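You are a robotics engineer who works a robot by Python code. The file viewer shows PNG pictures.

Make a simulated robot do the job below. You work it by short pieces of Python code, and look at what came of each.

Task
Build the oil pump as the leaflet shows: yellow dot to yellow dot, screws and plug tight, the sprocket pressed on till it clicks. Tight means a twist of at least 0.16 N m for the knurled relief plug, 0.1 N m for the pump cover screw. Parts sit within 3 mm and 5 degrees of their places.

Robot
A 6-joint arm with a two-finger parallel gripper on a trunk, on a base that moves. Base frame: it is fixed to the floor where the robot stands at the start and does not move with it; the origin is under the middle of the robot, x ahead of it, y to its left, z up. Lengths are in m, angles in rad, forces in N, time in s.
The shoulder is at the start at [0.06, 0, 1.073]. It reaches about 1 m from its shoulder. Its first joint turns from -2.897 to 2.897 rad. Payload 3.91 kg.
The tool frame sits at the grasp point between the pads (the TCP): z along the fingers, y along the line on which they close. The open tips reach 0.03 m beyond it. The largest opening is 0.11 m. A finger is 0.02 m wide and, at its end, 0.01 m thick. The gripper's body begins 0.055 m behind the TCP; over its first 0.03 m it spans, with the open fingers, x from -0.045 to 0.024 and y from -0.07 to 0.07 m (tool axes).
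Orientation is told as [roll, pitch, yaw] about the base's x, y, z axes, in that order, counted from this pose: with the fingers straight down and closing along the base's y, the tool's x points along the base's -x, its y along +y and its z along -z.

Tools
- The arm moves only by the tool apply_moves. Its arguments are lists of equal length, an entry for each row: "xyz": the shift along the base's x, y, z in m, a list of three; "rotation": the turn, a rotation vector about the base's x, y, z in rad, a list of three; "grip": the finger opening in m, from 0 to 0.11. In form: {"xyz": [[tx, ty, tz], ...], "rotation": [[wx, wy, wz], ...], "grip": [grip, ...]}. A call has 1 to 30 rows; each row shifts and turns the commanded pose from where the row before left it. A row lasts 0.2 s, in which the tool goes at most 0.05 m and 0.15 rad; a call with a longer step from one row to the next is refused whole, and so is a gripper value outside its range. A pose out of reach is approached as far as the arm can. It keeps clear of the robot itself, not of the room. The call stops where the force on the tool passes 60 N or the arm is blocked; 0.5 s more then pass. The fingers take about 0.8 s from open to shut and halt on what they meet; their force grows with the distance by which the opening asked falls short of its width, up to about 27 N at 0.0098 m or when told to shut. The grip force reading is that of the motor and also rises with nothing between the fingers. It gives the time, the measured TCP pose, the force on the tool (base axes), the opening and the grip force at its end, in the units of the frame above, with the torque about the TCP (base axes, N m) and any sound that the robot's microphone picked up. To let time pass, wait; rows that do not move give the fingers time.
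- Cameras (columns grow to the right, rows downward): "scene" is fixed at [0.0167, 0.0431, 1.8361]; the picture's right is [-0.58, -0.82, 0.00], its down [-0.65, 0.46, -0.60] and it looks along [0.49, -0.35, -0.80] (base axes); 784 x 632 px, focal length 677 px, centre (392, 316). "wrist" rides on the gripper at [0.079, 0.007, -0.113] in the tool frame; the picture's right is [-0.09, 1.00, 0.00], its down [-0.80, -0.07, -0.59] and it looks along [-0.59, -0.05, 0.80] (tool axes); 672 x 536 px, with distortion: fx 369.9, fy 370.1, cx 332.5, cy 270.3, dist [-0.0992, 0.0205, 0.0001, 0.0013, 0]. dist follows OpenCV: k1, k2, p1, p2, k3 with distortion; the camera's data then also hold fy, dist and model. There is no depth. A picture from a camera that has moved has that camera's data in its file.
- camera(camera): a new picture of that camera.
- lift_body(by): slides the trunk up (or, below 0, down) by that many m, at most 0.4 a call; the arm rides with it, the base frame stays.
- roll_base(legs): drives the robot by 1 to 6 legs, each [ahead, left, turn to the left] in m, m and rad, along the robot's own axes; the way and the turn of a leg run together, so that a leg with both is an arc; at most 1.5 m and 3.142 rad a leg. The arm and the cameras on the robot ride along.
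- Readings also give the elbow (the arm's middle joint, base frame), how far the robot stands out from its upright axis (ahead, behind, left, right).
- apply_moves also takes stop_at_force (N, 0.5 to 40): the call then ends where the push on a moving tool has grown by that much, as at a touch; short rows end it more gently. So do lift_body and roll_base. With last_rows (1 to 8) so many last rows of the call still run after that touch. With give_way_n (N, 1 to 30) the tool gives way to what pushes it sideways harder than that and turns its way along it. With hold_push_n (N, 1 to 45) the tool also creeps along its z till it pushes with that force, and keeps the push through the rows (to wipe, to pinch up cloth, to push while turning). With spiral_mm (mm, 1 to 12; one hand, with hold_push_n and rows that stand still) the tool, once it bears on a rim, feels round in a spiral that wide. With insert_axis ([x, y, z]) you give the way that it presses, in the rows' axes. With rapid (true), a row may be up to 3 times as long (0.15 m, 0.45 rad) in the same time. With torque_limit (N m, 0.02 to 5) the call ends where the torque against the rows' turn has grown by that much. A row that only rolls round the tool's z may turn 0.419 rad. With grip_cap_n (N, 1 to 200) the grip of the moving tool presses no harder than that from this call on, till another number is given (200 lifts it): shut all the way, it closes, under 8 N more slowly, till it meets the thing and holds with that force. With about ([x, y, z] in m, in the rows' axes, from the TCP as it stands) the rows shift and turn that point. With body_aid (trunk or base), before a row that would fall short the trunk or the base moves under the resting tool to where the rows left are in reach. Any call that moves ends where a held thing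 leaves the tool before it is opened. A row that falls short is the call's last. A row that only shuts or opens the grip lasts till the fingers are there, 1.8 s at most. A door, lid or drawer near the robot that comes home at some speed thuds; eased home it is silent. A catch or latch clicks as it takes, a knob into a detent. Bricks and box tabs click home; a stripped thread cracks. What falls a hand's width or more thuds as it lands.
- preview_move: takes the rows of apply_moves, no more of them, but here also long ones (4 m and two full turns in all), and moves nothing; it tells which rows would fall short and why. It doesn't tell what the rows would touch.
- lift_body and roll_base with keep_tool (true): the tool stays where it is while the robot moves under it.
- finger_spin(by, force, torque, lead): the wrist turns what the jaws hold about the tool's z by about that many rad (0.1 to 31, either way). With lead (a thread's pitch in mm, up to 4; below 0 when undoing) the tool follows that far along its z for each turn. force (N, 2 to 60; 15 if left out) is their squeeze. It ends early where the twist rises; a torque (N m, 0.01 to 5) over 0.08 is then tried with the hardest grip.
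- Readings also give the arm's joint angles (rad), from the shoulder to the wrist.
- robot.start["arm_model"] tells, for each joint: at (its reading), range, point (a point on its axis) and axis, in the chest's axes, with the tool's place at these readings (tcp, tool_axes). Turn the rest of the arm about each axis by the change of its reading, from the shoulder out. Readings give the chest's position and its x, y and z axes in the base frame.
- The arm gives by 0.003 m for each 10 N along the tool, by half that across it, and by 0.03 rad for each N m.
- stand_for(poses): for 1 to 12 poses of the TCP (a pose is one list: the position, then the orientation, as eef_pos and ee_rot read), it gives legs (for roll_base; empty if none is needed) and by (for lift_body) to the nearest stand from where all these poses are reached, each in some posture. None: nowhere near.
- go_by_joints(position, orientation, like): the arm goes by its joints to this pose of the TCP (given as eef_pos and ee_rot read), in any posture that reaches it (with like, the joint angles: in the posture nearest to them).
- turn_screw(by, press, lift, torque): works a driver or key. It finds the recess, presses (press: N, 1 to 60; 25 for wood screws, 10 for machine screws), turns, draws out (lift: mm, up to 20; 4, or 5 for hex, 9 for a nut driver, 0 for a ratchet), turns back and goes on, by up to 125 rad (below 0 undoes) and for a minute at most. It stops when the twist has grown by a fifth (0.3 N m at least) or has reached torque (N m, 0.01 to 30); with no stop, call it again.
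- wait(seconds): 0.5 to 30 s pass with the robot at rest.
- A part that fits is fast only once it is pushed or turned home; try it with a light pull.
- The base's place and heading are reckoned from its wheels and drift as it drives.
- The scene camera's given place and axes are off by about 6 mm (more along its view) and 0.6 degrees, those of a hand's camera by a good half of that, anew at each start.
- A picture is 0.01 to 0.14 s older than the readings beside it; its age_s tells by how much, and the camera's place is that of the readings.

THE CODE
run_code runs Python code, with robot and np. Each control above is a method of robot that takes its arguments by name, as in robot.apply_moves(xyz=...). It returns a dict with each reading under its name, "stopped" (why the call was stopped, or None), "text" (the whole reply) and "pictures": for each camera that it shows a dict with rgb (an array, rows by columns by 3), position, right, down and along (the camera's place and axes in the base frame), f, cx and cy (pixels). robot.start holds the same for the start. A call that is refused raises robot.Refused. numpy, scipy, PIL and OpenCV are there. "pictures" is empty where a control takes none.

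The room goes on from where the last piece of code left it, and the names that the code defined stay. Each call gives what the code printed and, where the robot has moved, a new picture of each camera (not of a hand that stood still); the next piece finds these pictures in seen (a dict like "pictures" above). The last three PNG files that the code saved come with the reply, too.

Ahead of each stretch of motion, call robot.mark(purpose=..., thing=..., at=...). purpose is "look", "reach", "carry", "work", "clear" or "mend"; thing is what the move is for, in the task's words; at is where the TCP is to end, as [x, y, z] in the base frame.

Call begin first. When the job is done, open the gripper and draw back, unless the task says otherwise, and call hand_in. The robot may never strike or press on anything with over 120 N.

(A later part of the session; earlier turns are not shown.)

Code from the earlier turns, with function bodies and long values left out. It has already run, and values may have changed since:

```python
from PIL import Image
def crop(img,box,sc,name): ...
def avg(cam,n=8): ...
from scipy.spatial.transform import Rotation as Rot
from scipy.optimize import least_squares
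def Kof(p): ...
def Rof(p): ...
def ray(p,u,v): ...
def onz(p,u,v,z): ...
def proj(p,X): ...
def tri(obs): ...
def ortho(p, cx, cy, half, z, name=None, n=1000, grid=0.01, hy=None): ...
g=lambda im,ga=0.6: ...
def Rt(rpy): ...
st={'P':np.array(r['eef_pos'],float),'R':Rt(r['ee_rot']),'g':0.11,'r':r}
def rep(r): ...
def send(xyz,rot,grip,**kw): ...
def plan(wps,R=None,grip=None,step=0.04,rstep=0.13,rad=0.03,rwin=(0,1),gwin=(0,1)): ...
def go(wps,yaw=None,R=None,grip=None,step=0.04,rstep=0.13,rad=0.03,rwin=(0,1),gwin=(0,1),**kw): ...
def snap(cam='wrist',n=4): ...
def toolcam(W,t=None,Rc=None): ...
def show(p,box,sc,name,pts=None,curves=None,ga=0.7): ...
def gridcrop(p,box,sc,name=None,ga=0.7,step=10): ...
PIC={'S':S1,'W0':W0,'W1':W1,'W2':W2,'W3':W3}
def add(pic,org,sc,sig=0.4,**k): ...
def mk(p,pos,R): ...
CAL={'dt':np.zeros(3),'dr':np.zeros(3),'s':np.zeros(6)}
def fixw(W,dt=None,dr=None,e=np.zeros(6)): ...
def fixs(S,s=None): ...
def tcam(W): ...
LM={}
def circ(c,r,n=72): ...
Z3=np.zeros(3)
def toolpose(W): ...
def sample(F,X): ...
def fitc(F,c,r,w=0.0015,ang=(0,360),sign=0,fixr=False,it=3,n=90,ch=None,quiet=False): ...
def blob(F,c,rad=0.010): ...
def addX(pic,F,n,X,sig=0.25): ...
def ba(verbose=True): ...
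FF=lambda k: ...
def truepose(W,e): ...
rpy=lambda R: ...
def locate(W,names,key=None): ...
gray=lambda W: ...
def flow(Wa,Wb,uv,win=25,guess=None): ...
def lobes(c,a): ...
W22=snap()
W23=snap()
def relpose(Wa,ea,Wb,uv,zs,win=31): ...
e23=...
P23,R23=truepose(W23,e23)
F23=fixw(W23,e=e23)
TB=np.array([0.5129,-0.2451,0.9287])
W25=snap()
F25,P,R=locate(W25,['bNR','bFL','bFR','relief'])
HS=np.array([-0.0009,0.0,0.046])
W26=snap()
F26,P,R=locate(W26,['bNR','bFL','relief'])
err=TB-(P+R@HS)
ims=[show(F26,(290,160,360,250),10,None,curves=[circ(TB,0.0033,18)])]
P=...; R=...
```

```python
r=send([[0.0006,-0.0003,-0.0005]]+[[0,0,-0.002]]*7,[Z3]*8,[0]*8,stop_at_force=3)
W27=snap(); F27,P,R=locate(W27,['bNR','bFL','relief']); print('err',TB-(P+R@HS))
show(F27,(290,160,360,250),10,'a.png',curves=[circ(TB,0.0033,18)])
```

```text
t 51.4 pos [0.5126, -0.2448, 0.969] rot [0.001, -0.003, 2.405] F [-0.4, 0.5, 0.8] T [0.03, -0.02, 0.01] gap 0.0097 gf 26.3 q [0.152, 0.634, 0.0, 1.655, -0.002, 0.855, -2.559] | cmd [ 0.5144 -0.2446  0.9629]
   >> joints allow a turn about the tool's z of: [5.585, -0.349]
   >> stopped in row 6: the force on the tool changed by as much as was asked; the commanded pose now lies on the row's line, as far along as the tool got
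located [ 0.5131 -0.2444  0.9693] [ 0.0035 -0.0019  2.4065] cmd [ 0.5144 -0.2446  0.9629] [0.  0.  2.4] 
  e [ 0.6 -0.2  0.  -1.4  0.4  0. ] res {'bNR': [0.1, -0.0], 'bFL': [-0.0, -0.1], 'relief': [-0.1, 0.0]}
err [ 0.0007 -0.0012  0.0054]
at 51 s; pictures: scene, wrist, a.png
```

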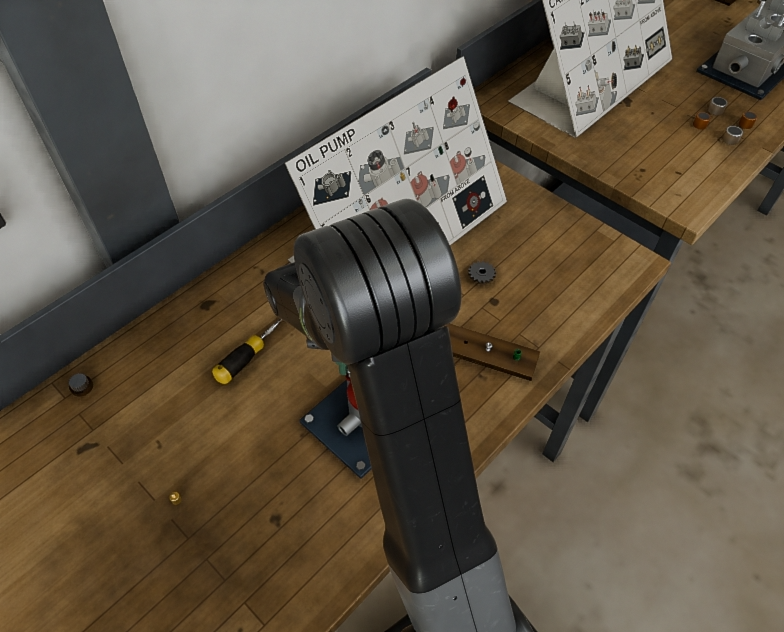

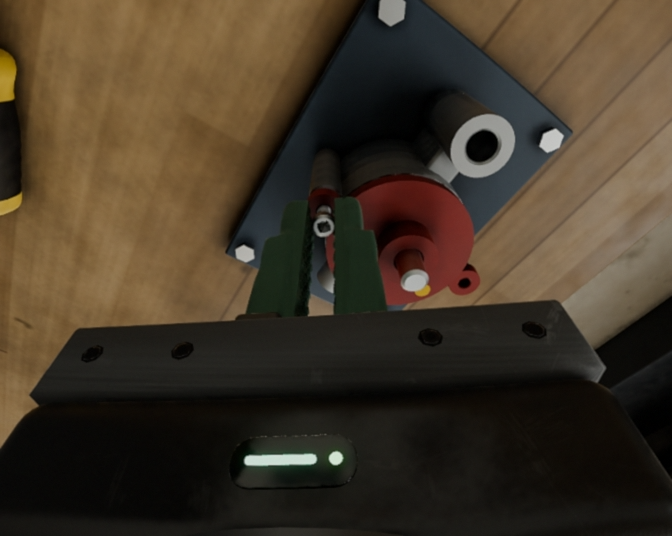

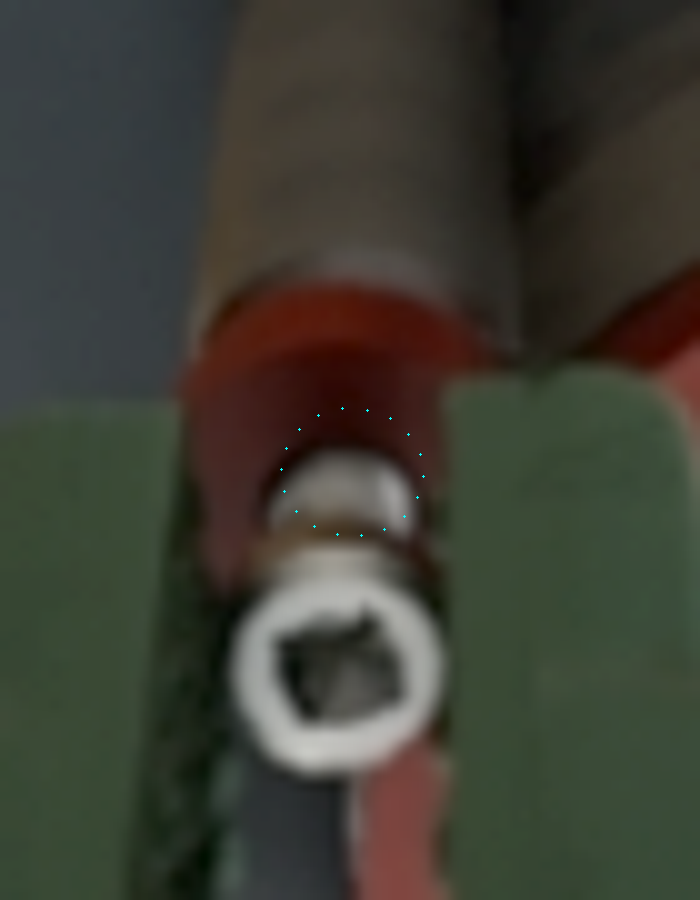

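```python
for F in (F26,F27):
    cA=fitc(F,LM['earA']+[0,0,0.0066],0.0085,ang=(90,290),w=0.0025,ch=(1,-1,0),fixr=True)[0]
    cC=fitc(F,LM['body']+[0,0,0.0066],0.037,ang=(120,340),w=0.0015,ch=(1,-1,0),fixr=True)[0]
    print('B est',2*cC-cA,'thread',LM['earB'])
print('head',onz(F27,290+33.5,160+67,P[2]-0.0255))
show(F27,(290,140,490,310),6,'a.png',curves=[circ(LM['earB'],0.0081,36),circ(cA,0.0085,36),circ(cC,0.037),circ(2*cC-cA,0.0085,36)])
```

```text
circle [ 0.4272 -0.2615  0.9287] r 0.0085 inl 81 / 90
  circle [ 0.4699 -0.2533  0.9287] r 0.0370 inl 60 / 90
B est [ 0.5125 -0.245   0.9288] thread [ 0.5132 -0.2453  0.9222]
  circle [ 0.4272 -0.2632  0.9287] r 0.0085 inl 78 / 90
  circle [ 0.4696 -0.2533  0.9287] r 0.0370 inl 65 / 90
B est [ 0.5119 -0.2435  0.9288] thread [ 0.5132 -0.2453  0.9222]
head [ 0.5121 -0.2434  0.9438]
at 51 s; pictures: a.png
```

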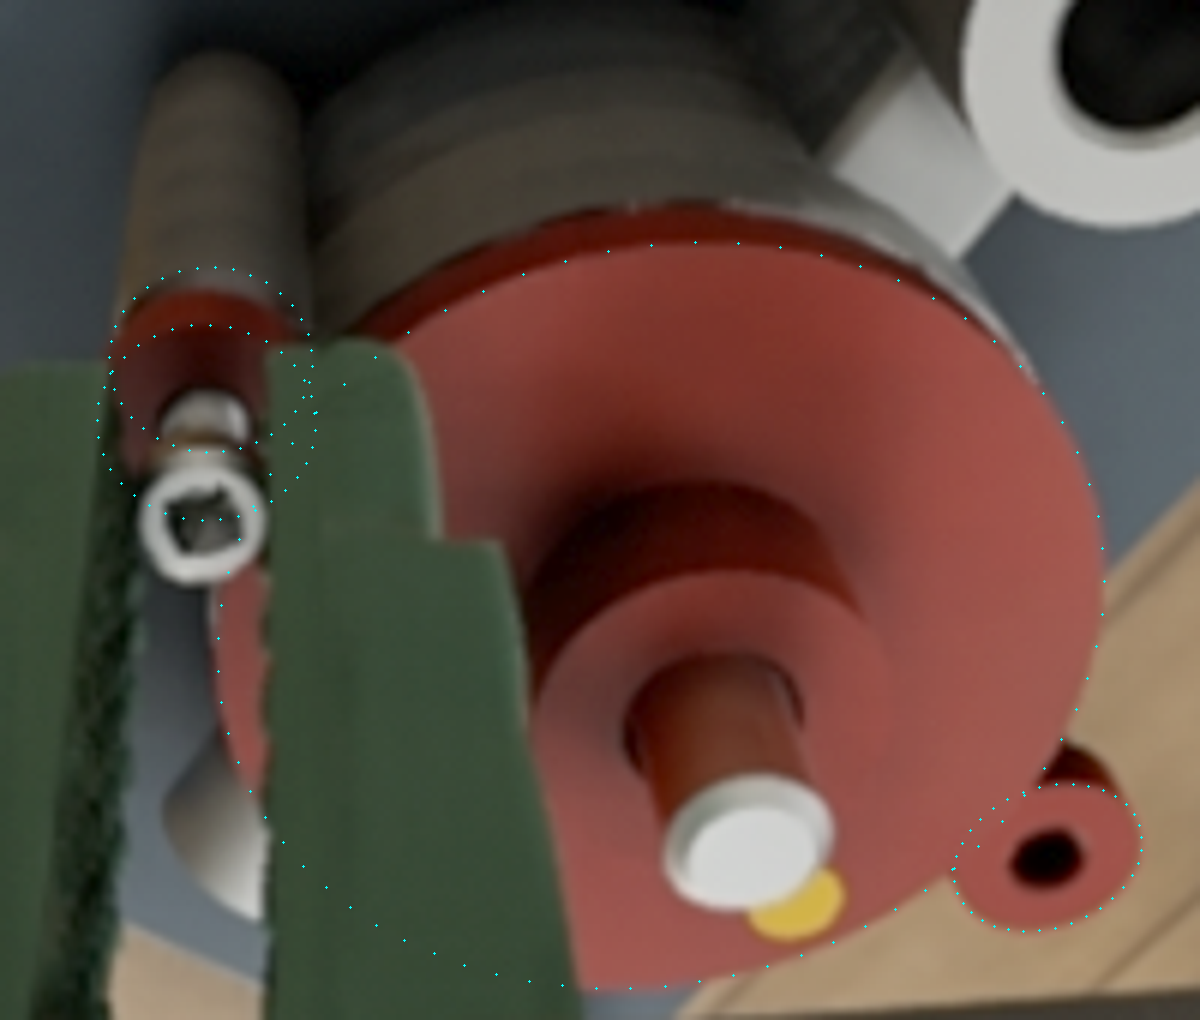

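```python
robot.mark(purpose='mend',thing='pump cover screw',at=[0.5142,-0.2462,0.966])
st['P'][2]=0.9698
r=send([[0.0005,-0.0008,0.0007],[0.0006,-0.0012,0]],[Z3]*2,[0,0])
W28=snap(); F28,P,R=locate(W28,['bNR','bFL','relief'])
def cover(F):
    cA=fitc(F,LM['earA']+[0,0,0.0066],0.0085,ang=(90,290),w=0.0025,ch=(1,-1,0),fixr=True,quiet=True)[0]
    cC=fitc(F,LM['body']+[0,0,0.0066],0.037,ang=(120,340),w=0.0015,ch=(1,-1,0),fixr=True,quiet=True)[0]
    print('cover A',cA-LM['earA'],'B',2*cC-cA-LM['earB'])
cover(F28); HS=np.array([-0.0013,0,0.0468])
err=LM['earB']-(P+R@HS); print('err',err)
ims=[show(F28,(290,160,360,250),10,None,curves=[circ(LM['earB'],0.0081,36)])]
if np.linalg.norm(err[:2])<0.0008:
    r=send([[err[0]*.6,err[1]*.6,-0.0005]]+[[0,0,-0.0015]]*5,[Z3]*6,[0]*6,stop_at_force=3)
    W29=snap(); F29,P,R=locate(W29,['bNR','bFL','relief']); print('err',LM['earB']-(P+R@HS)); cover(F29)
    ims.append(show(F29,(290,160,360,250),10,None,curves=[circ(LM['earB'],0.0081,36)]))
Image.fromarray(np.hstack(ims)).save('a.png')
```

```text
t 52.1 pos [0.5146, -0.248, 0.9676] rot [0.001, -0.003, 2.405] F [1.0, 0.2, -0.8] T [-0.01, 0.02, -0.04] gap 0.0097 gf 26.9 q [0.155, 0.635, 0.0, 1.649, -0.002, 0.859, -2.56] | cmd [ 0.5155 -0.2466  0.9705]
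   >> joints allow a turn about the tool's z of: [5.585, -0.349]
located [ 0.5143 -0.2465  0.9694] [ 0.0034 -0.0021  2.4056] cmd [ 0.5155 -0.2466  0.9705] [0.  0.  2.4] 
  e [ 0.5  0.3  0.6 -0.7  0.5  0.5] res {'bNR': [0.1, -0.0], 'bFL': [-0.0, 0.0], 'relief': [-0.1, 0.0]}
cover A [-0.0004 -0.0014  0.0066] B [-0.0012  0.0012  0.0066]
err [ 0.0001  0.0004 -0.0005]
t 54.1 pos [0.5146, -0.2467, 0.9614] rot [0.002, -0.003, 2.405] F [-0.9, -1.1, -0.2] T [-0.03, -0.02, 0.01] gap 0.0097 gf 27.5 q [0.155, 0.649, 0.0, 1.651, -0.002, 0.845, -2.56] | cmd [ 0.5155 -0.2464  0.9625]
   >> joints allow a turn about the tool's z of: [5.585, -0.349]
   >> stopped in row 6: the force on the tool changed by as much as was asked; the commanded pose now lies on the row's line, as far along as the tool got
located [ 0.515  -0.2469  0.9633] [ 0.0042 -0.002   2.406 ] cmd [ 0.5155 -0.2464  0.9625] [0.  0.  2.4] 
  e [ 0.5 -1.1  0.7 -1.2  0.4  0.3] res {'bNR': [0.1, -0.0], 'bFL': [-0.0, -0.0], 'relief': [-0.1, 0.0]}
err [-0.0006  0.0008  0.0056]
cover A [-0.0001 -0.0006  0.0066] B [-0.0004 -0.0002  0.0066]
at 54 s; pictures: scene, wrist, a.png
```

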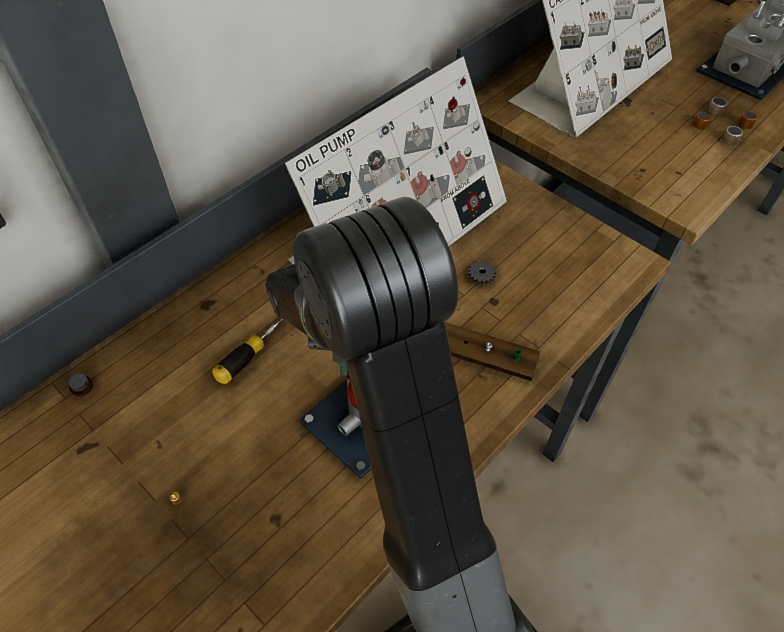

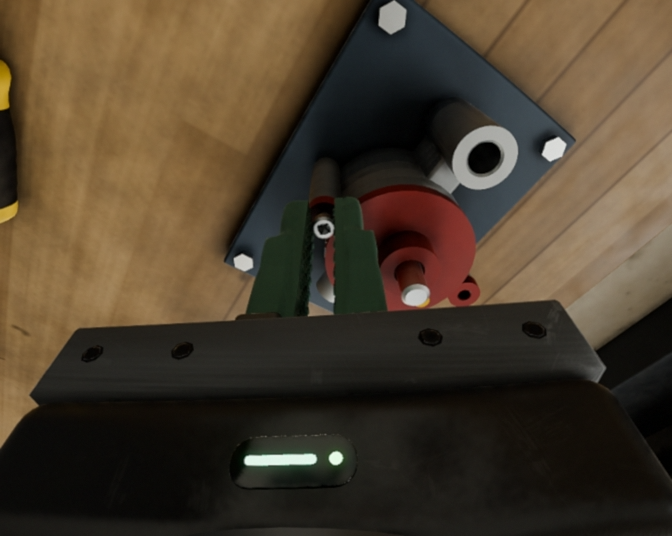

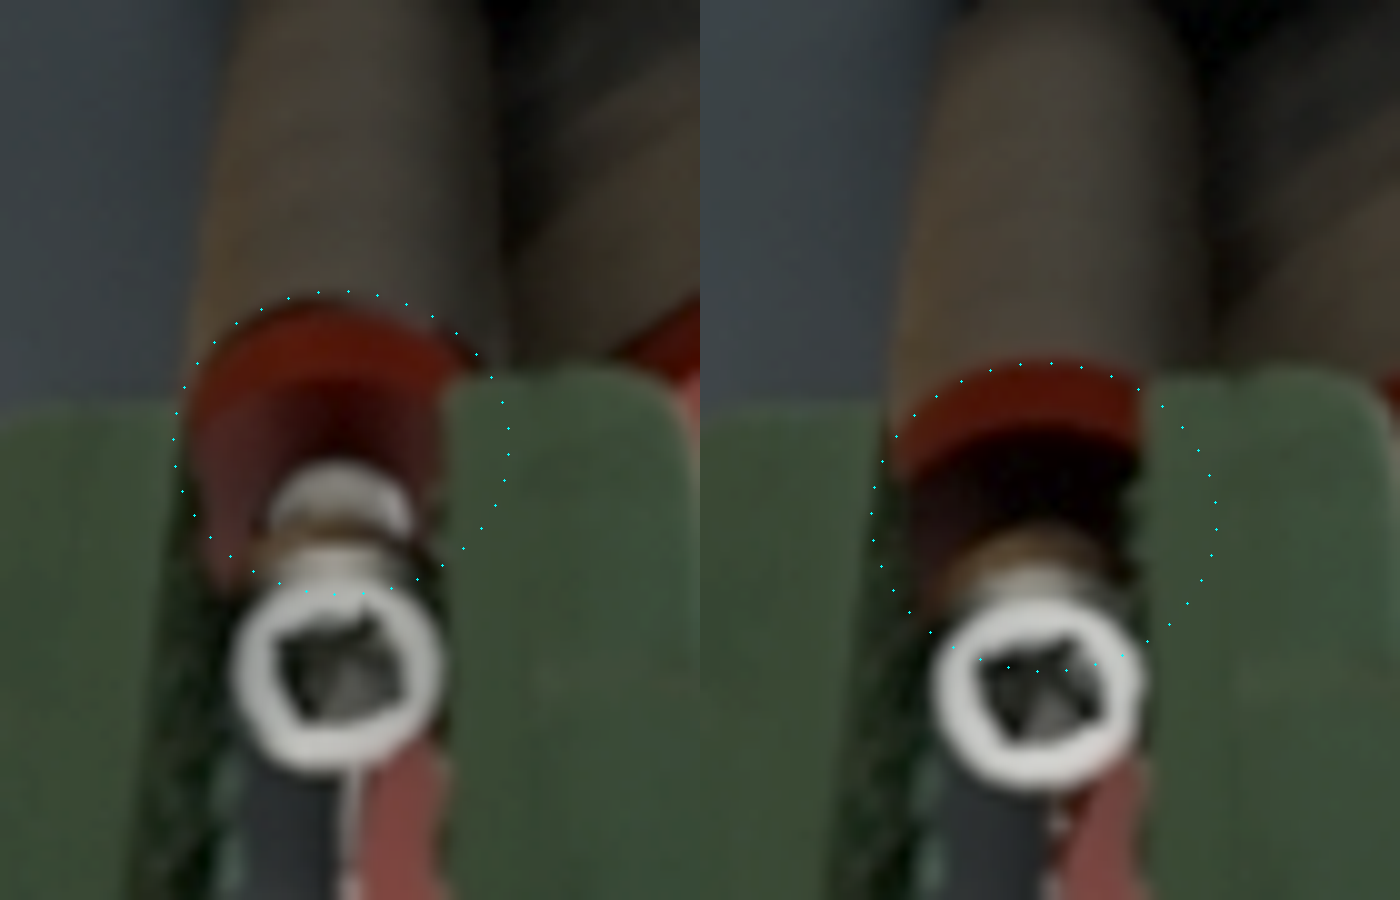

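```python
XB=LM['earB']
robot.mark(purpose='work',thing='pump cover screw',at=[XB[0],XB[1],0.96])
st['P'][2]=0.9638
d=XB-P
r=send([Z3,[d[0],d[1],0.0]],[Z3]*2,[0.017,0.017])
W30=snap(); F30,P,R=locate(W30,['bNR','bFL','relief']); cover(F30)
def head(F,X,z0):
    c,_=fitc(F,[X[0],X[1],z0],0.0048,w=0.0015,sign=-1,ch=(0,0,1),quiet=True)
    o,d=ray(F,*proj(F,c)[0]); t=((X-o)[:2]@d[:2])/(d[:2]@d[:2]); H=o+t*d
    print('head on axis: z %.4f'%H[2],'side',(H-X)[:2],'r %.4f'%_); return H
H=head(F30,XB,0.9375); print('err',XB-(P+R@[0,0,0.028]))
show(F30,(280,160,370,260),10,'a.png',curves=[circ(H,0.0048,36)])
```

```text
t 55.3 pos [0.5132, -0.2452, 0.9635] rot [0.002, -0.003, 2.405] F [0.3, -0.4, 0.4] T [-0.03, 0.0, 0.02] gap 0.0165 gf 0.0 q [0.152, 0.646, 0.0, 1.656, -0.002, 0.843, -2.559] | cmd [ 0.5137 -0.2448  0.9638]
   >> joints allow a turn about the tool's z of: [5.585, -0.349]
located [ 0.5131 -0.245   0.9633] [ 0.0043 -0.0022  2.4069] cmd [ 0.5137 -0.2448  0.9638] [0.  0.  2.4] 
  e [ 0.4 -0.4 -0.2 -0.6  1.1  1. ] res {'bNR': [0.1, 0.1], 'bFL': [0.1, 0.0], 'relief': [-0.1, -0.1]}
cover A [-0.     -0.0009  0.0066] B [-0.0005 -0.0001  0.0066]
head on axis: z 0.9382 side [-0.0002 -0.0002] r 0.0045
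err [ 0.0003 -0.0002 -0.0132]
at 55 s; pictures: scene, wrist, a.png
```

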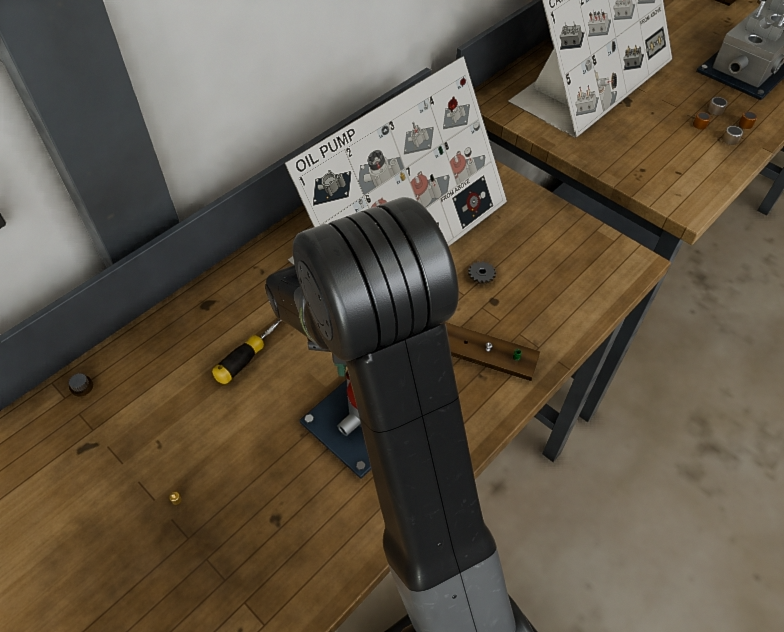

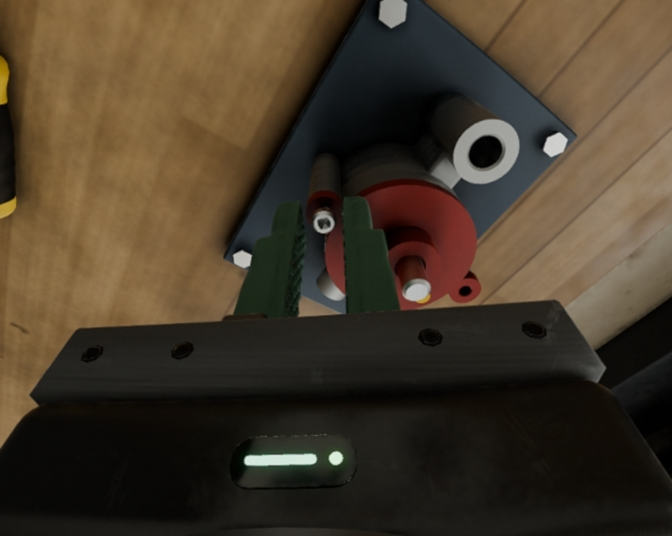

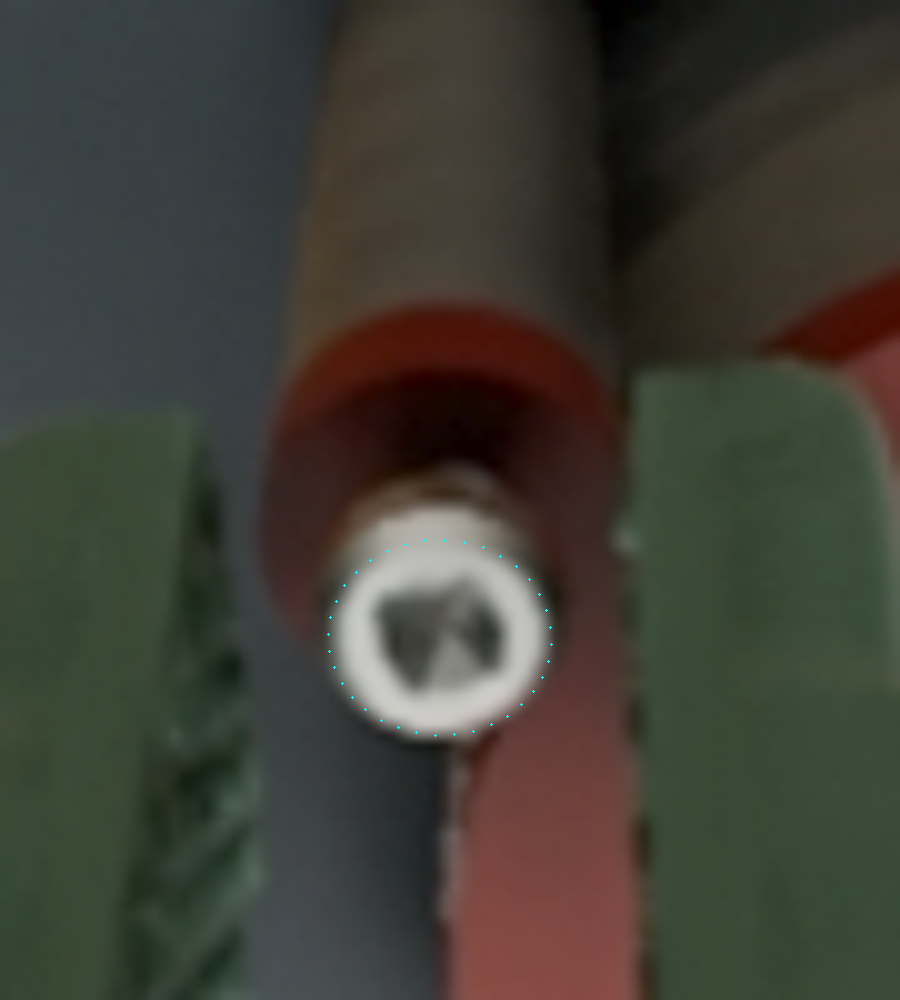

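```python
r=send([Z3],[Z3],[0])
r=send([Z3]*13,[[0,0,-0.41]]*13,[0]*13,hold_push_n=4,torque_limit=0.15)
W31=snap(); P,R=toolpose(W31); print(P)
gridcrop(W31,(280,160,370,260),10,'a.png')
```

```text
t 56.5 pos [0.5132, -0.2455, 0.9638] rot [0.002, -0.004, 2.405] F [1.0, 0.3, -0.3] T [0.0, 0.01, 0.0] gap 0.0098 gf 27.1 q [0.154, 0.644, 0.0, 1.656, -0.002, 0.845, -2.56] | cmd [ 0.5137 -0.2448  0.9638]
   >> mean force: [0.54, 0.62, -0.08]
   >> joints allow a turn about the tool's z of: [5.585, -0.349]
t 60.0 pos [0.5125, -0.2443, 0.9621] rot [0.002, 0.005, -2.929] F [2.5, 0.7, 3.6] T [0.03, -0.07, 0.03] gap 0.0098 gf 27.1 q [0.154, 0.644, 0.0, 1.662, -0.002, 0.831, 2.775] | cmd [ 0.5137 -0.2448  0.9638]
   >> joints allow a turn about the tool's z of: [0.175, -5.76]
[ 0.5119 -0.245   0.9626]
at 60 s; pictures: scene, wrist, a.png
```

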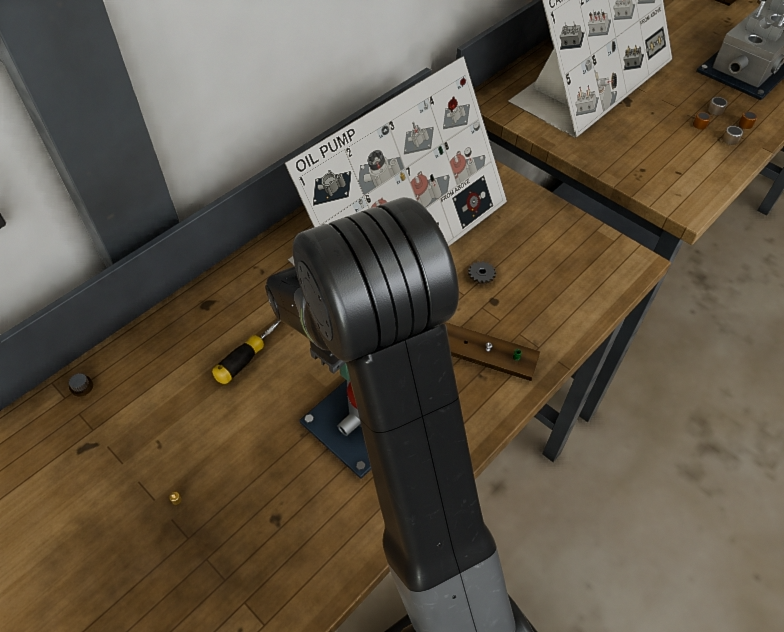

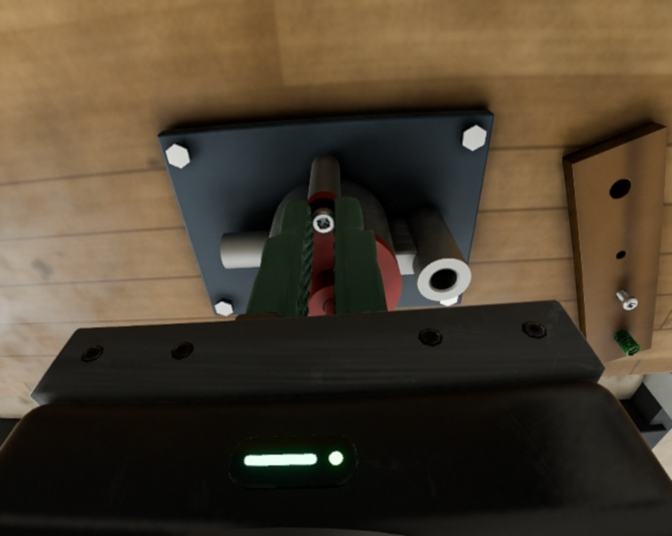

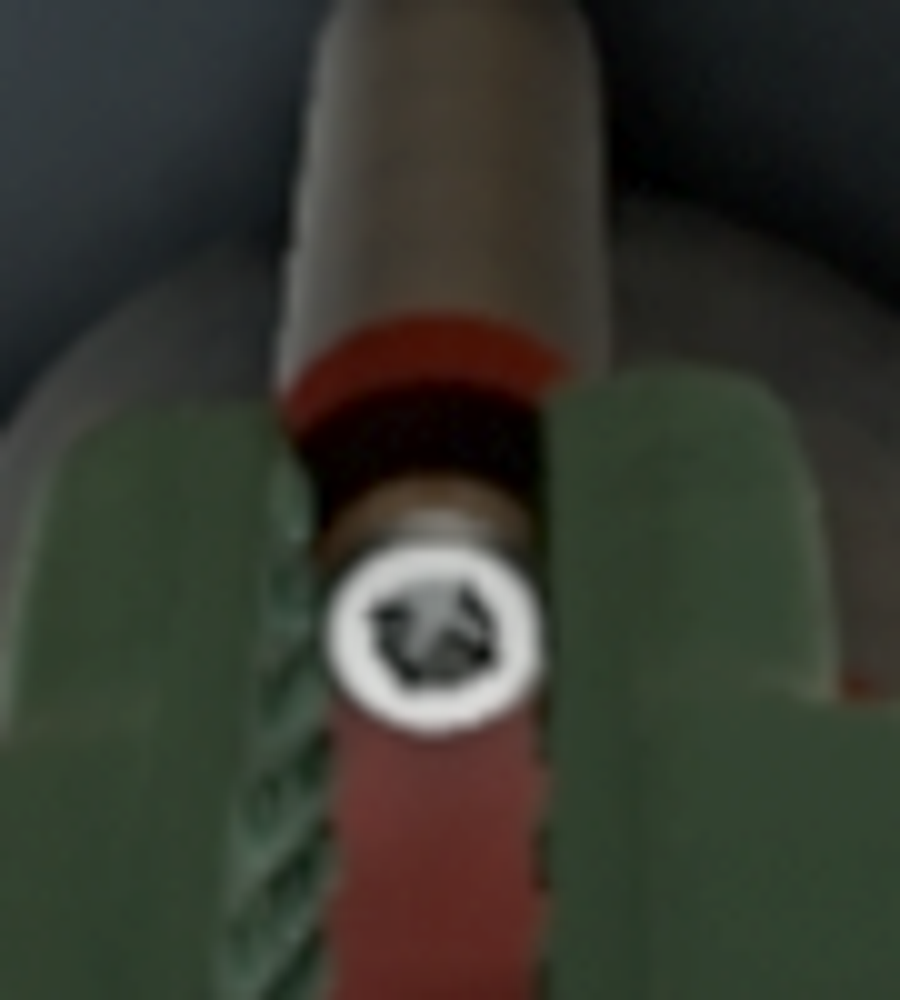

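```python
locate(W30,['bNR','bFL','relief'],'W30'); locate(W31,['bFR','bFL','relief'],'W31')
add('W31',(0,0),1,0.7,s2=(631.5,305))
ba(False)
XB=LM['earB']; print(XB,LM['earA'])
for k in ('W30','W31'):
    P,R=truepose(PIC[k],CAL['e'][k]); print(k,P,rpy(R)); head(FF(k),XB,0.9375)
print(r['text'])
```

```text
located [ 0.5131 -0.245   0.9633] [ 0.0043 -0.0022  2.4069] cmd [ 0.5137 -0.2448  0.9638] [ 0.    0.   -2.93] 
  e [ 0.4 -0.4 -0.2 -0.6  1.1  1. ] res {'bNR': [0.1, 0.1], 'bFL': [0.1, 0.0], 'relief': [-0.1, -0.1]}
located [ 0.5131 -0.2454  0.9632] [ 0.0031  0.0044 -2.9254] cmd [ 0.5137 -0.2448  0.9638] [ 0.    0.   -2.93] 
  e [ 1.2 -0.4  0.6 -0.1 -0.6  2.8] res {'bFR': [0.2, -0.2], 'bFL': [-0.0, 0.2], 'relief': [-0.2, -0.0]}
cost 34.3143751173335 scene [ 0.0064 -0.0041 -0.0003 -0.0051  0.009  -0.0068] 
dt [-0.0008  0.0034 -0.0017] [0.0003 0.0002 0.0007] dr [-0.0001 -0.0008 -0.0051] [0.0009 0.0015 0.0013] tip [ 0.0001 -0.0284]
{'S': {}, 'W0': {'cdot': [0.0, -0.5], 'plug': [-0.4, 1.0]}, 'W2': {'T1': [-0.5, -0.2]}, 'W3': {}, 'W6': {'cdot': [0.1, 0.6], 'bc': [-0.1, -0.5]}, 'W7': {}, 'W10': {}, 'W11': {'s1': [0.2, 0.5]}, 'W13': {}, 'W12': {'s1': [0.1, 0.6], 'sprk': [-0.5, 0.3]}, 'W19': {}, 'W21': {}, 'W14': {}, 'W22': {'T1': [-0.3, 0.8]}, 'W24': {}, 'W30': {}, 'W31': {}, 'f': [[0.3, 0.0], [0.4, 0.1], [-0.1, -0.1], [0.1, 0.8], [-0.1, -0.5], [-0.0, -0.5], [0.1, -0.6], [0.2, -0.2], [-0.1, -0.2], [-0.4, 0.3], [-0.6, 0.0], [0.3, -0.3], [0.2, 0.2], [-0.1, 0.5], [0.0, 0.3], [-0.3, 0.3]]}
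{'W0': [-0.9, -2.2, 0.0, -0.2, -1.1, -3.8], 'W1': [-0.0, -0.0, -0.0, 0.0, 0.0, -0.0], 'W2': [-0.0, -0.5, 0.3, -1.0, 0.5, -1.3], 'W3': [0.4, 0.1, -0.1, 0.1, -0.2, 0.3], 'W6': [-0.2, 0.0, 0.2, -0.3, -0.1, -0.2], 'W7': [0.1, -0.2, -0.7, 0.3, -0.5, 0.1], 'W10': [0.9, 0.5, -0.4, 0.8, -0.0, -1.0], 'W11': [-0.2, 0.5, -0.2, -0.5, -0.2, 0.2], 'W13': [-0.2, 0.1, 0.1, -0.1, 0.7, 0.3], 'W12': [-0.2, 0.4, 0.6, -0.4, -0.3, 0.5], 'W19': [-0.2, 0.0, 0.2, 0.4, 0.0, -0.5], 'W21': [-0.7, -0.2, 0.2, 0.2, 0.2, -1.0], 'W14': [-0.2, -0.3, -0.1, -0.2, 0.3, 0.1], 'W22': [-0.2, 0.9, -0.3, -0.1, -0.4, 1.0], 'W24': [-0.2, -0.3, -0.4, -0.3, 0.5, 0.4], 'W30': [0.2, -0.2, -0.1, -0.3, 0.6, 0.5], 'W31': [0.9, -0.4, 0.6, 0.2, -0.6, 2.4]}
[ 0.5131 -0.2452  0.9223] [ 0.4277 -0.2617  0.9223]
W30 [ 0.5129 -0.2449  0.9634] [ 0.0037 -0.002   2.4065]
head on axis: z 0.9384 side [-0.0002 -0.0001] r 0.0045
W31 [ 0.5129 -0.2453  0.9632] [ 0.0029  0.0044 -2.9258]
head on axis: z 0.9374 side [ 0.     -0.0001] r 0.0045
clock: 60.0
eef_pos: [0.5125, -0.2443, 0.9621]
ee_rot: [0.002, 0.005, -2.929]
contact_force: [2.5, 0.7, 3.6]
wrist_torque: [0.03, -0.07, 0.03]
finger_gap: 0.0098
grip_force: 27.1
joint angles: [0.154, 0.644, 0.0, 1.662, -0.002, 0.831, 2.775]
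elbow: [0.2907, -0.1454, 1.4471]
joints allow a turn about the tool's z of: [0.175, -5.76]
trunk travel left (down, up): [-0.488, 0.052]
robot x, y, heading: [0.0195, -0.1098, -0.003]
stands out: [0.6, 0.28, 0.28, 0.28]
chest position: [0.0166, -0.1103, 1.0723]
chest axes: [[1.0, -0.0008, -0.0011], [0.0008, 1.0, 0.0002], [0.0011, -0.0002, 1.0]]
at 60 s; pictures: none, as the robot has not moved
```

```python
def sync(r,z=True):
    st['r']=r; st['R']=Rt([0,0,r['ee_rot'][2]]); st['g']=r['finger_gap']
    if z: st['P'][2]=r['eef_pos'][2]
    rep(r)
r=robot.finger_spin(by=18.8,force=20,torque=0.14,lead=1.0); sync(r)
W32=snap()
gridcrop(W32,(280,160,370,260),10,'a.png')
```

```text
t 111.1 pos [0.5134, -0.244, 0.9613] rot [0.001, -0.004, 0.253] F [0.5, -0.4, 0.2] T [-0.02, 0.0, -0.02] gap 0.0172 gf 0.1 q [0.155, 0.648, 0.0, 1.66, 0.005, 0.831, -0.412] | cmd [ 0.5137 -0.2448  0.9613]
   >> mean force: [-0.43, -0.48, -0.81]
   >> fingers rolled: 18.797
   >> strokes: 8
at 111 s; pictures: scene, wrist, a.png
```

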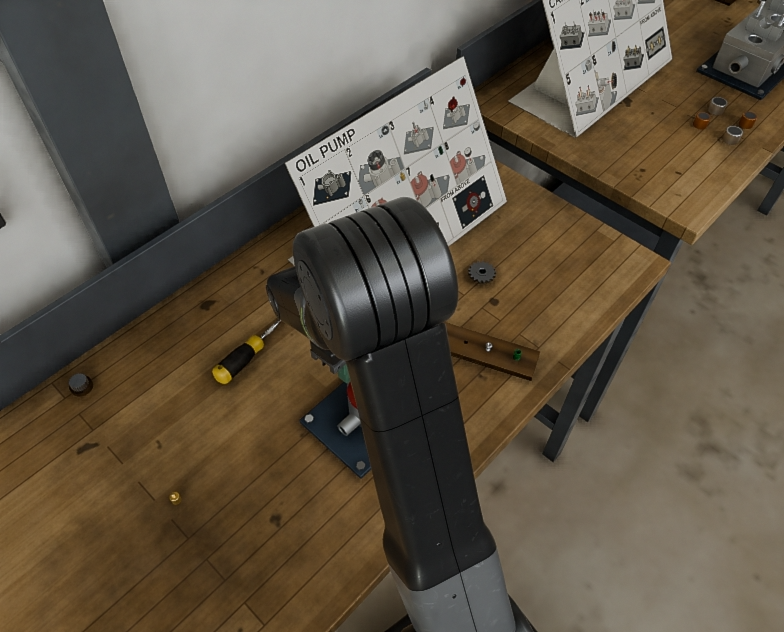

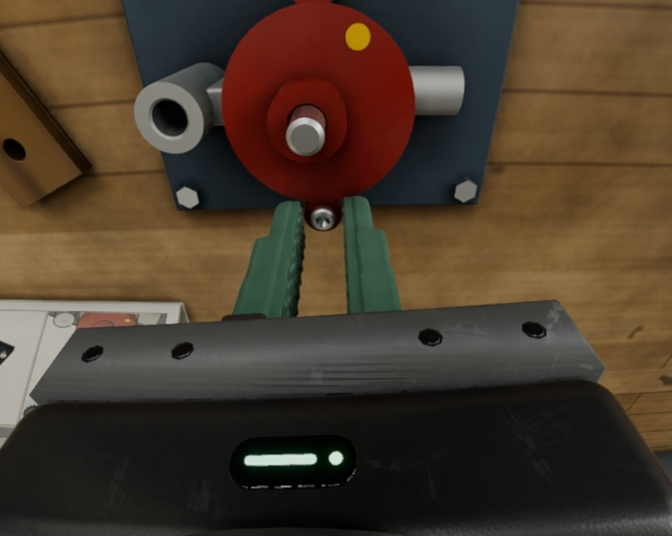

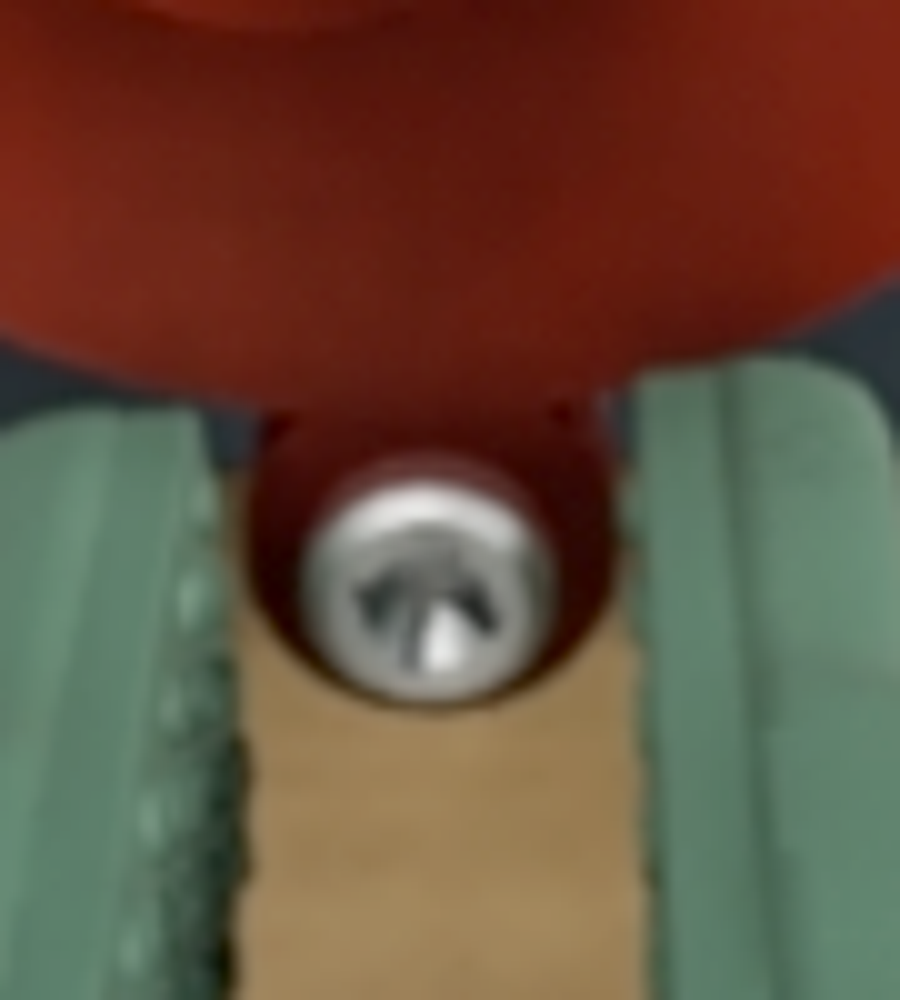

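```python
F32,P,R=locate(W32,['bFR','bFL','relief'],'W32')
def onaxis(F,X,u,v):
    o,d=ray(F,u,v); t=((X-o)[:2]@d[:2])/(d[:2]@d[:2]); H=o+t*d; print('on axis z %.4f'%H[2],'side',(H-X)[:2]); return H
H=onaxis(F32,XB,280+42.7,160+61.2)
print('err',XB-(P+R@[0,0,0.028]))
cC=fitc(F32,LM['body']+[0,0,0.0063],0.037,ch=(1,-1,0))[0]
cd3=fitc(F32,[0.442,-0.244,0.9289],0.0044)[0]
o1=(FF('W30'),*proj(FF('W30'),fitc(FF('W30'),LM['body']+[0,0,0.0063],0.037,ang=(120,340),ch=(1,-1,0))[0])[0]); print('cover top',tri([o1,(F32,*proj(F32,cC)[0])]))
s1_=fitc(F32,[0.4715,-0.257,0.9595],0.0046,w=0.001)[0]; s2_=fitc(FF('W30'),[0.4715,-0.257,0.9595],0.0046,w=0.001)[0]
print('shaft top',tri([(F32,*proj(F32,s1_)[0]),(FF('W30'),*proj(FF('W30'),s2_)[0])]))
show(F32,(260,100,380,250),8,'a.png',curves=[circ(H,0.0045,36),circ(H-[0,0,0.0042],0.0053,36),circ(XB+[0,0,0.0063],0.0085,36),circ(s1_,0.0046,36)])
```

```text
located [ 0.5135 -0.2449  0.9618] [ 0.0027 -0.004   0.2534] cmd [ 0.5137 -0.2448  0.9613] [0.    0.    0.253] 
  e [ 0.2 -0.7  1.  -0.3  0.2 -0.3] res {'bFR': [-0.1, -0.0], 'bFL': [0.0, 0.0], 'relief': [0.0, 0.0]}
on axis z 0.9346 side [ 0. -0.]
err [-0.0005 -0.0005 -0.0115]
  circle [ 0.4705 -0.2538  0.9286] r 0.0372 inl 76 / 90
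  circle [ 0.4419 -0.2442  0.9289] r 0.0043 inl 90 / 90
  circle [ 0.47   -0.2538  0.9286] r 0.0371 inl 61 / 90
cover top (array([ 0.4704, -0.2539,  0.9292]), array([0.0001, 0.0001]))
  circle [ 0.4717 -0.2569  0.9595] r 0.0050 inl 49 / 90
  circle [ 0.4701 -0.2567  0.9595] r 0.0047 inl 73 / 90
shaft top (array([ 0.4712, -0.257 ,  0.9608]), array([0.0002, 0.0002]))
at 111 s; pictures: a.png
```

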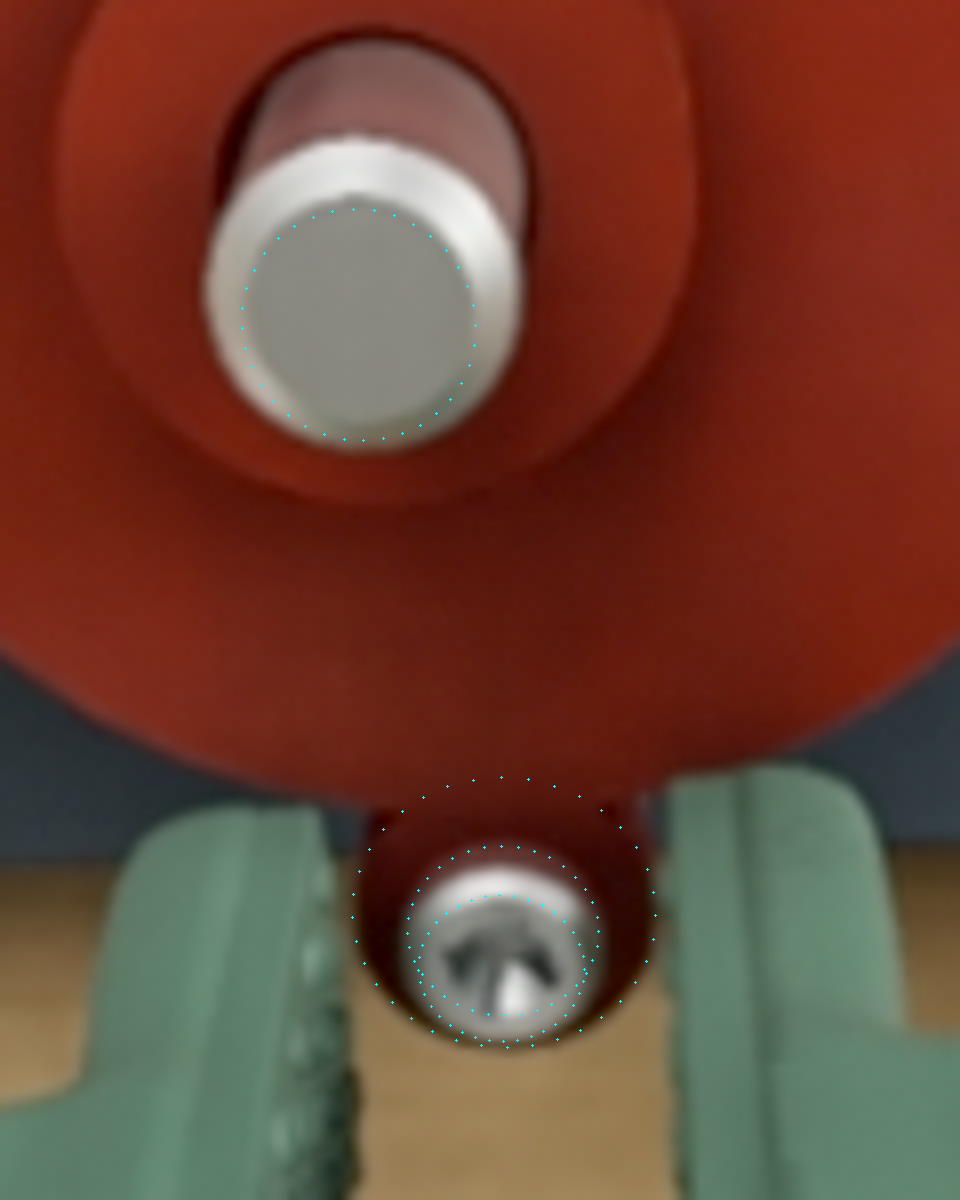

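```python
def rewind(to=-2.8,d=Z3,gap=0.018):
    a=st['r']['joint angles'][6]-to; n=int(np.ceil(abs(a)/0.41))
    pre=1 if st['r']['grip_force']>3 else 0
    try: return send([Z3]*pre+[np.array(d)/n]*n,[Z3]*pre+[[0,0,a/n]]*n,[gap]*(n+pre))
    except robot.Refused as e:
        print('refused',e); return send([Z3]*pre+[Z3]*n+[d],[Z3]*pre+[[0,0,a/n]]*n+[Z3],[gap]*(n+pre+1))
def stroke(a=5.6,cap=14,push=3,tl=0.09):
    n=int(np.ceil(a/0.41))
    send([Z3],[Z3],[0],grip_cap_n=cap)
    r=send([Z3]*n,[[0,0,-a/n]]*n,[0]*n,hold_push_n=push,torque_limit=tl)
    st['R']=Rt([0,0,r['ee_rot'][2]]); st['P'][2]=r['eef_pos'][2]; return r
r=rewind(d=[-0.0003,-0.0003,-0.0007])
r=stroke()
W33=snap(); F33,P,R=locate(W33,['bFR','bFL','relief']); head(F33,XB,0.934)
gridcrop(W33,(280,160,370,260),10,'a.png')
```

```text
t 112.7 pos [0.5129, -0.2439, 0.9613] rot [0.005, -0.01, 2.639] F [0.0, 0.4, -0.4] T [0.0, 0.02, -0.01] gap 0.0172 gf 0.0 q [0.152, 0.651, 0.0, 1.655, -0.003, 0.848, -2.791] | cmd [ 0.5134 -0.2451  0.9606]
   >> joints allow a turn about the tool's z of: [5.76, -0.175]
t 113.7 pos [0.513, -0.244, 0.9613] rot [0.01, -0.007, 2.639] F [-0.5, -0.5, -0.2] T [-0.07, 0.01, -0.02] gap 0.0092 gf 14.1 q [0.15, 0.651, 0.0, 1.656, -0.009, 0.846, -2.786] | cmd [ 0.5134 -0.2451  0.9606]
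   >> mean force: [-0.41, -0.78, 0.12]
   >> joints allow a turn about the tool's z of: [5.76, -0.175]
t 117.4 pos [0.5135, -0.2455, 0.9606] rot [0.006, -0.012, -2.967] F [-0.4, -1.5, 2.4] T [-0.01, 0.01, 0.01] gap 0.0092 gf 14.9 q [0.15, 0.653, 0.0, 1.656, -0.01, 0.841, 2.824] | cmd [ 0.5134 -0.2451  0.9606]
   >> joints allow a turn about the tool's z of: [0.175, -5.76]
located [ 0.5129 -0.2451  0.9607] [ 0.0061 -0.0118 -2.9666] cmd [ 0.5134 -0.2451  0.9606] [ 0.     0.    -2.967] 
  e [ 0.2 -0.3  0.2 -0.2 -0.2  0.2] res {'bFR': [0.1, -0.0], 'bFL': [-0.0, 0.0], 'relief': [-0.1, -0.0]}
head on axis: z 0.9335 side [-0.      0.0001] r 0.0045
at 117 s; pictures: scene, wrist, a.png
```

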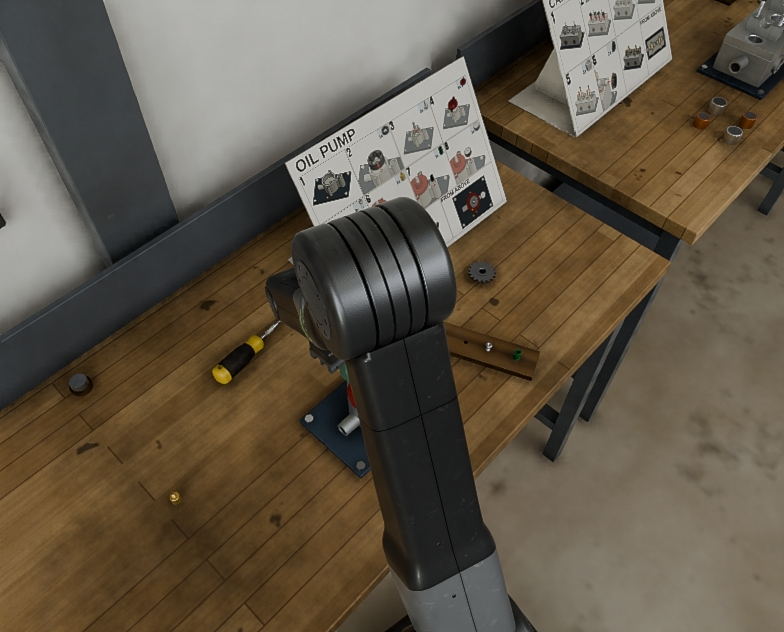

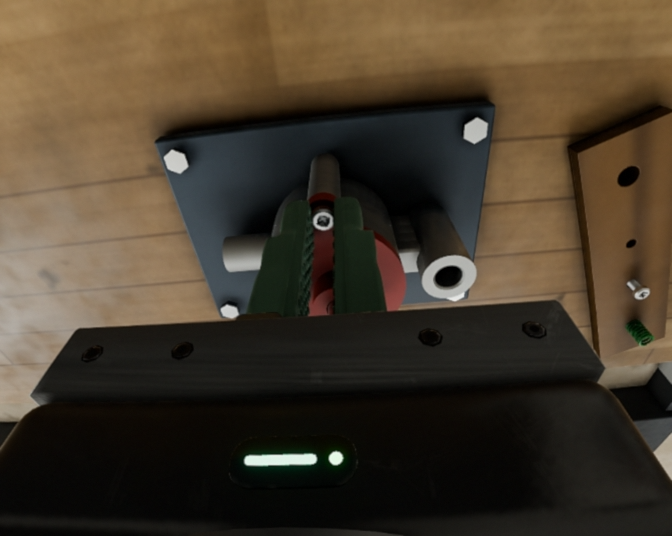

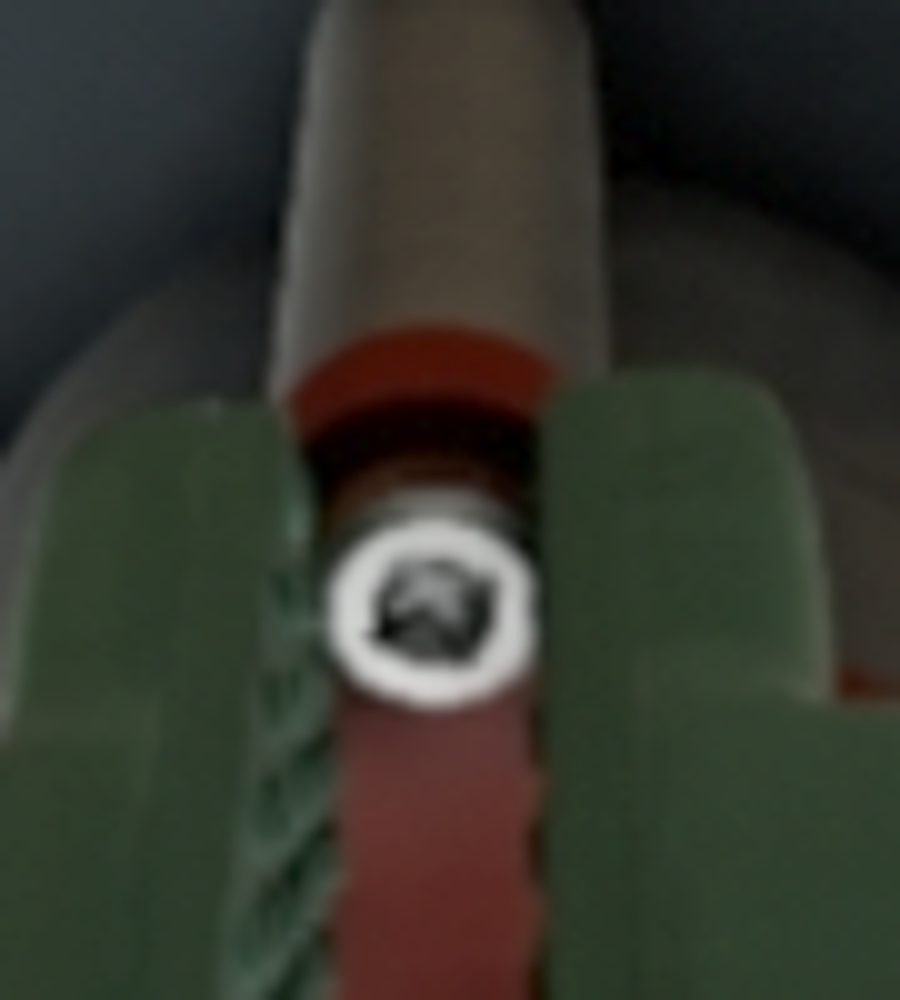

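```python
a=st['r']['joint angles'][6]+2.8; n=14
r=send([Z3]+[np.array([0,0,-0.0008])/n]*n+[Z3],[Z3]+[[0,0,(a-0.1)/n]]*n+[[-0.004,0.008,0.1]],[0.018]*(n+2),grip_cap_n=200)
st['R']=Rt([0,0,r['ee_rot'][2]])
W34=snap(); F34,P,R=locate(W34,['bNR','bFL','relief']); head(F34,XB,0.934); print('err',XB-(P+R@[0,0,0.03]))
gridcrop(W34,(280,160,370,260),10,'a.png')
```

```text
t 121.5 pos [0.5125, -0.2455, 0.9586] rot [0.014, -0.012, 2.665] F [-2.6, 1.0, 4.6] T [0.01, 0.08, -0.01] gap 0.0183 gf 0.0 q [0.15, 0.658, 0.0, 1.653, -0.009, 0.846, -2.812] | cmd [ 0.5134 -0.2451  0.9598]
   >> joints allow a turn about the tool's z of: [5.76, -0.175]
located [ 0.5129 -0.2448  0.9592] [ 0.0128 -0.0127  2.6665] cmd [ 0.5134 -0.2451  0.9598] [0.    0.    2.665] 
  e [ 0.1  0.1 -0.2  0.7 -0.5  0.2] res {'bNR': [-0.1, -0.1], 'bFL': [-0.0, 0.0], 'relief': [0.1, 0.0]}
head on axis: z 0.9337 side [0.     0.0001] r 0.0045
err [ 0.0007 -0.0002 -0.0069]
at 121 s; pictures: scene, wrist, a.png
```

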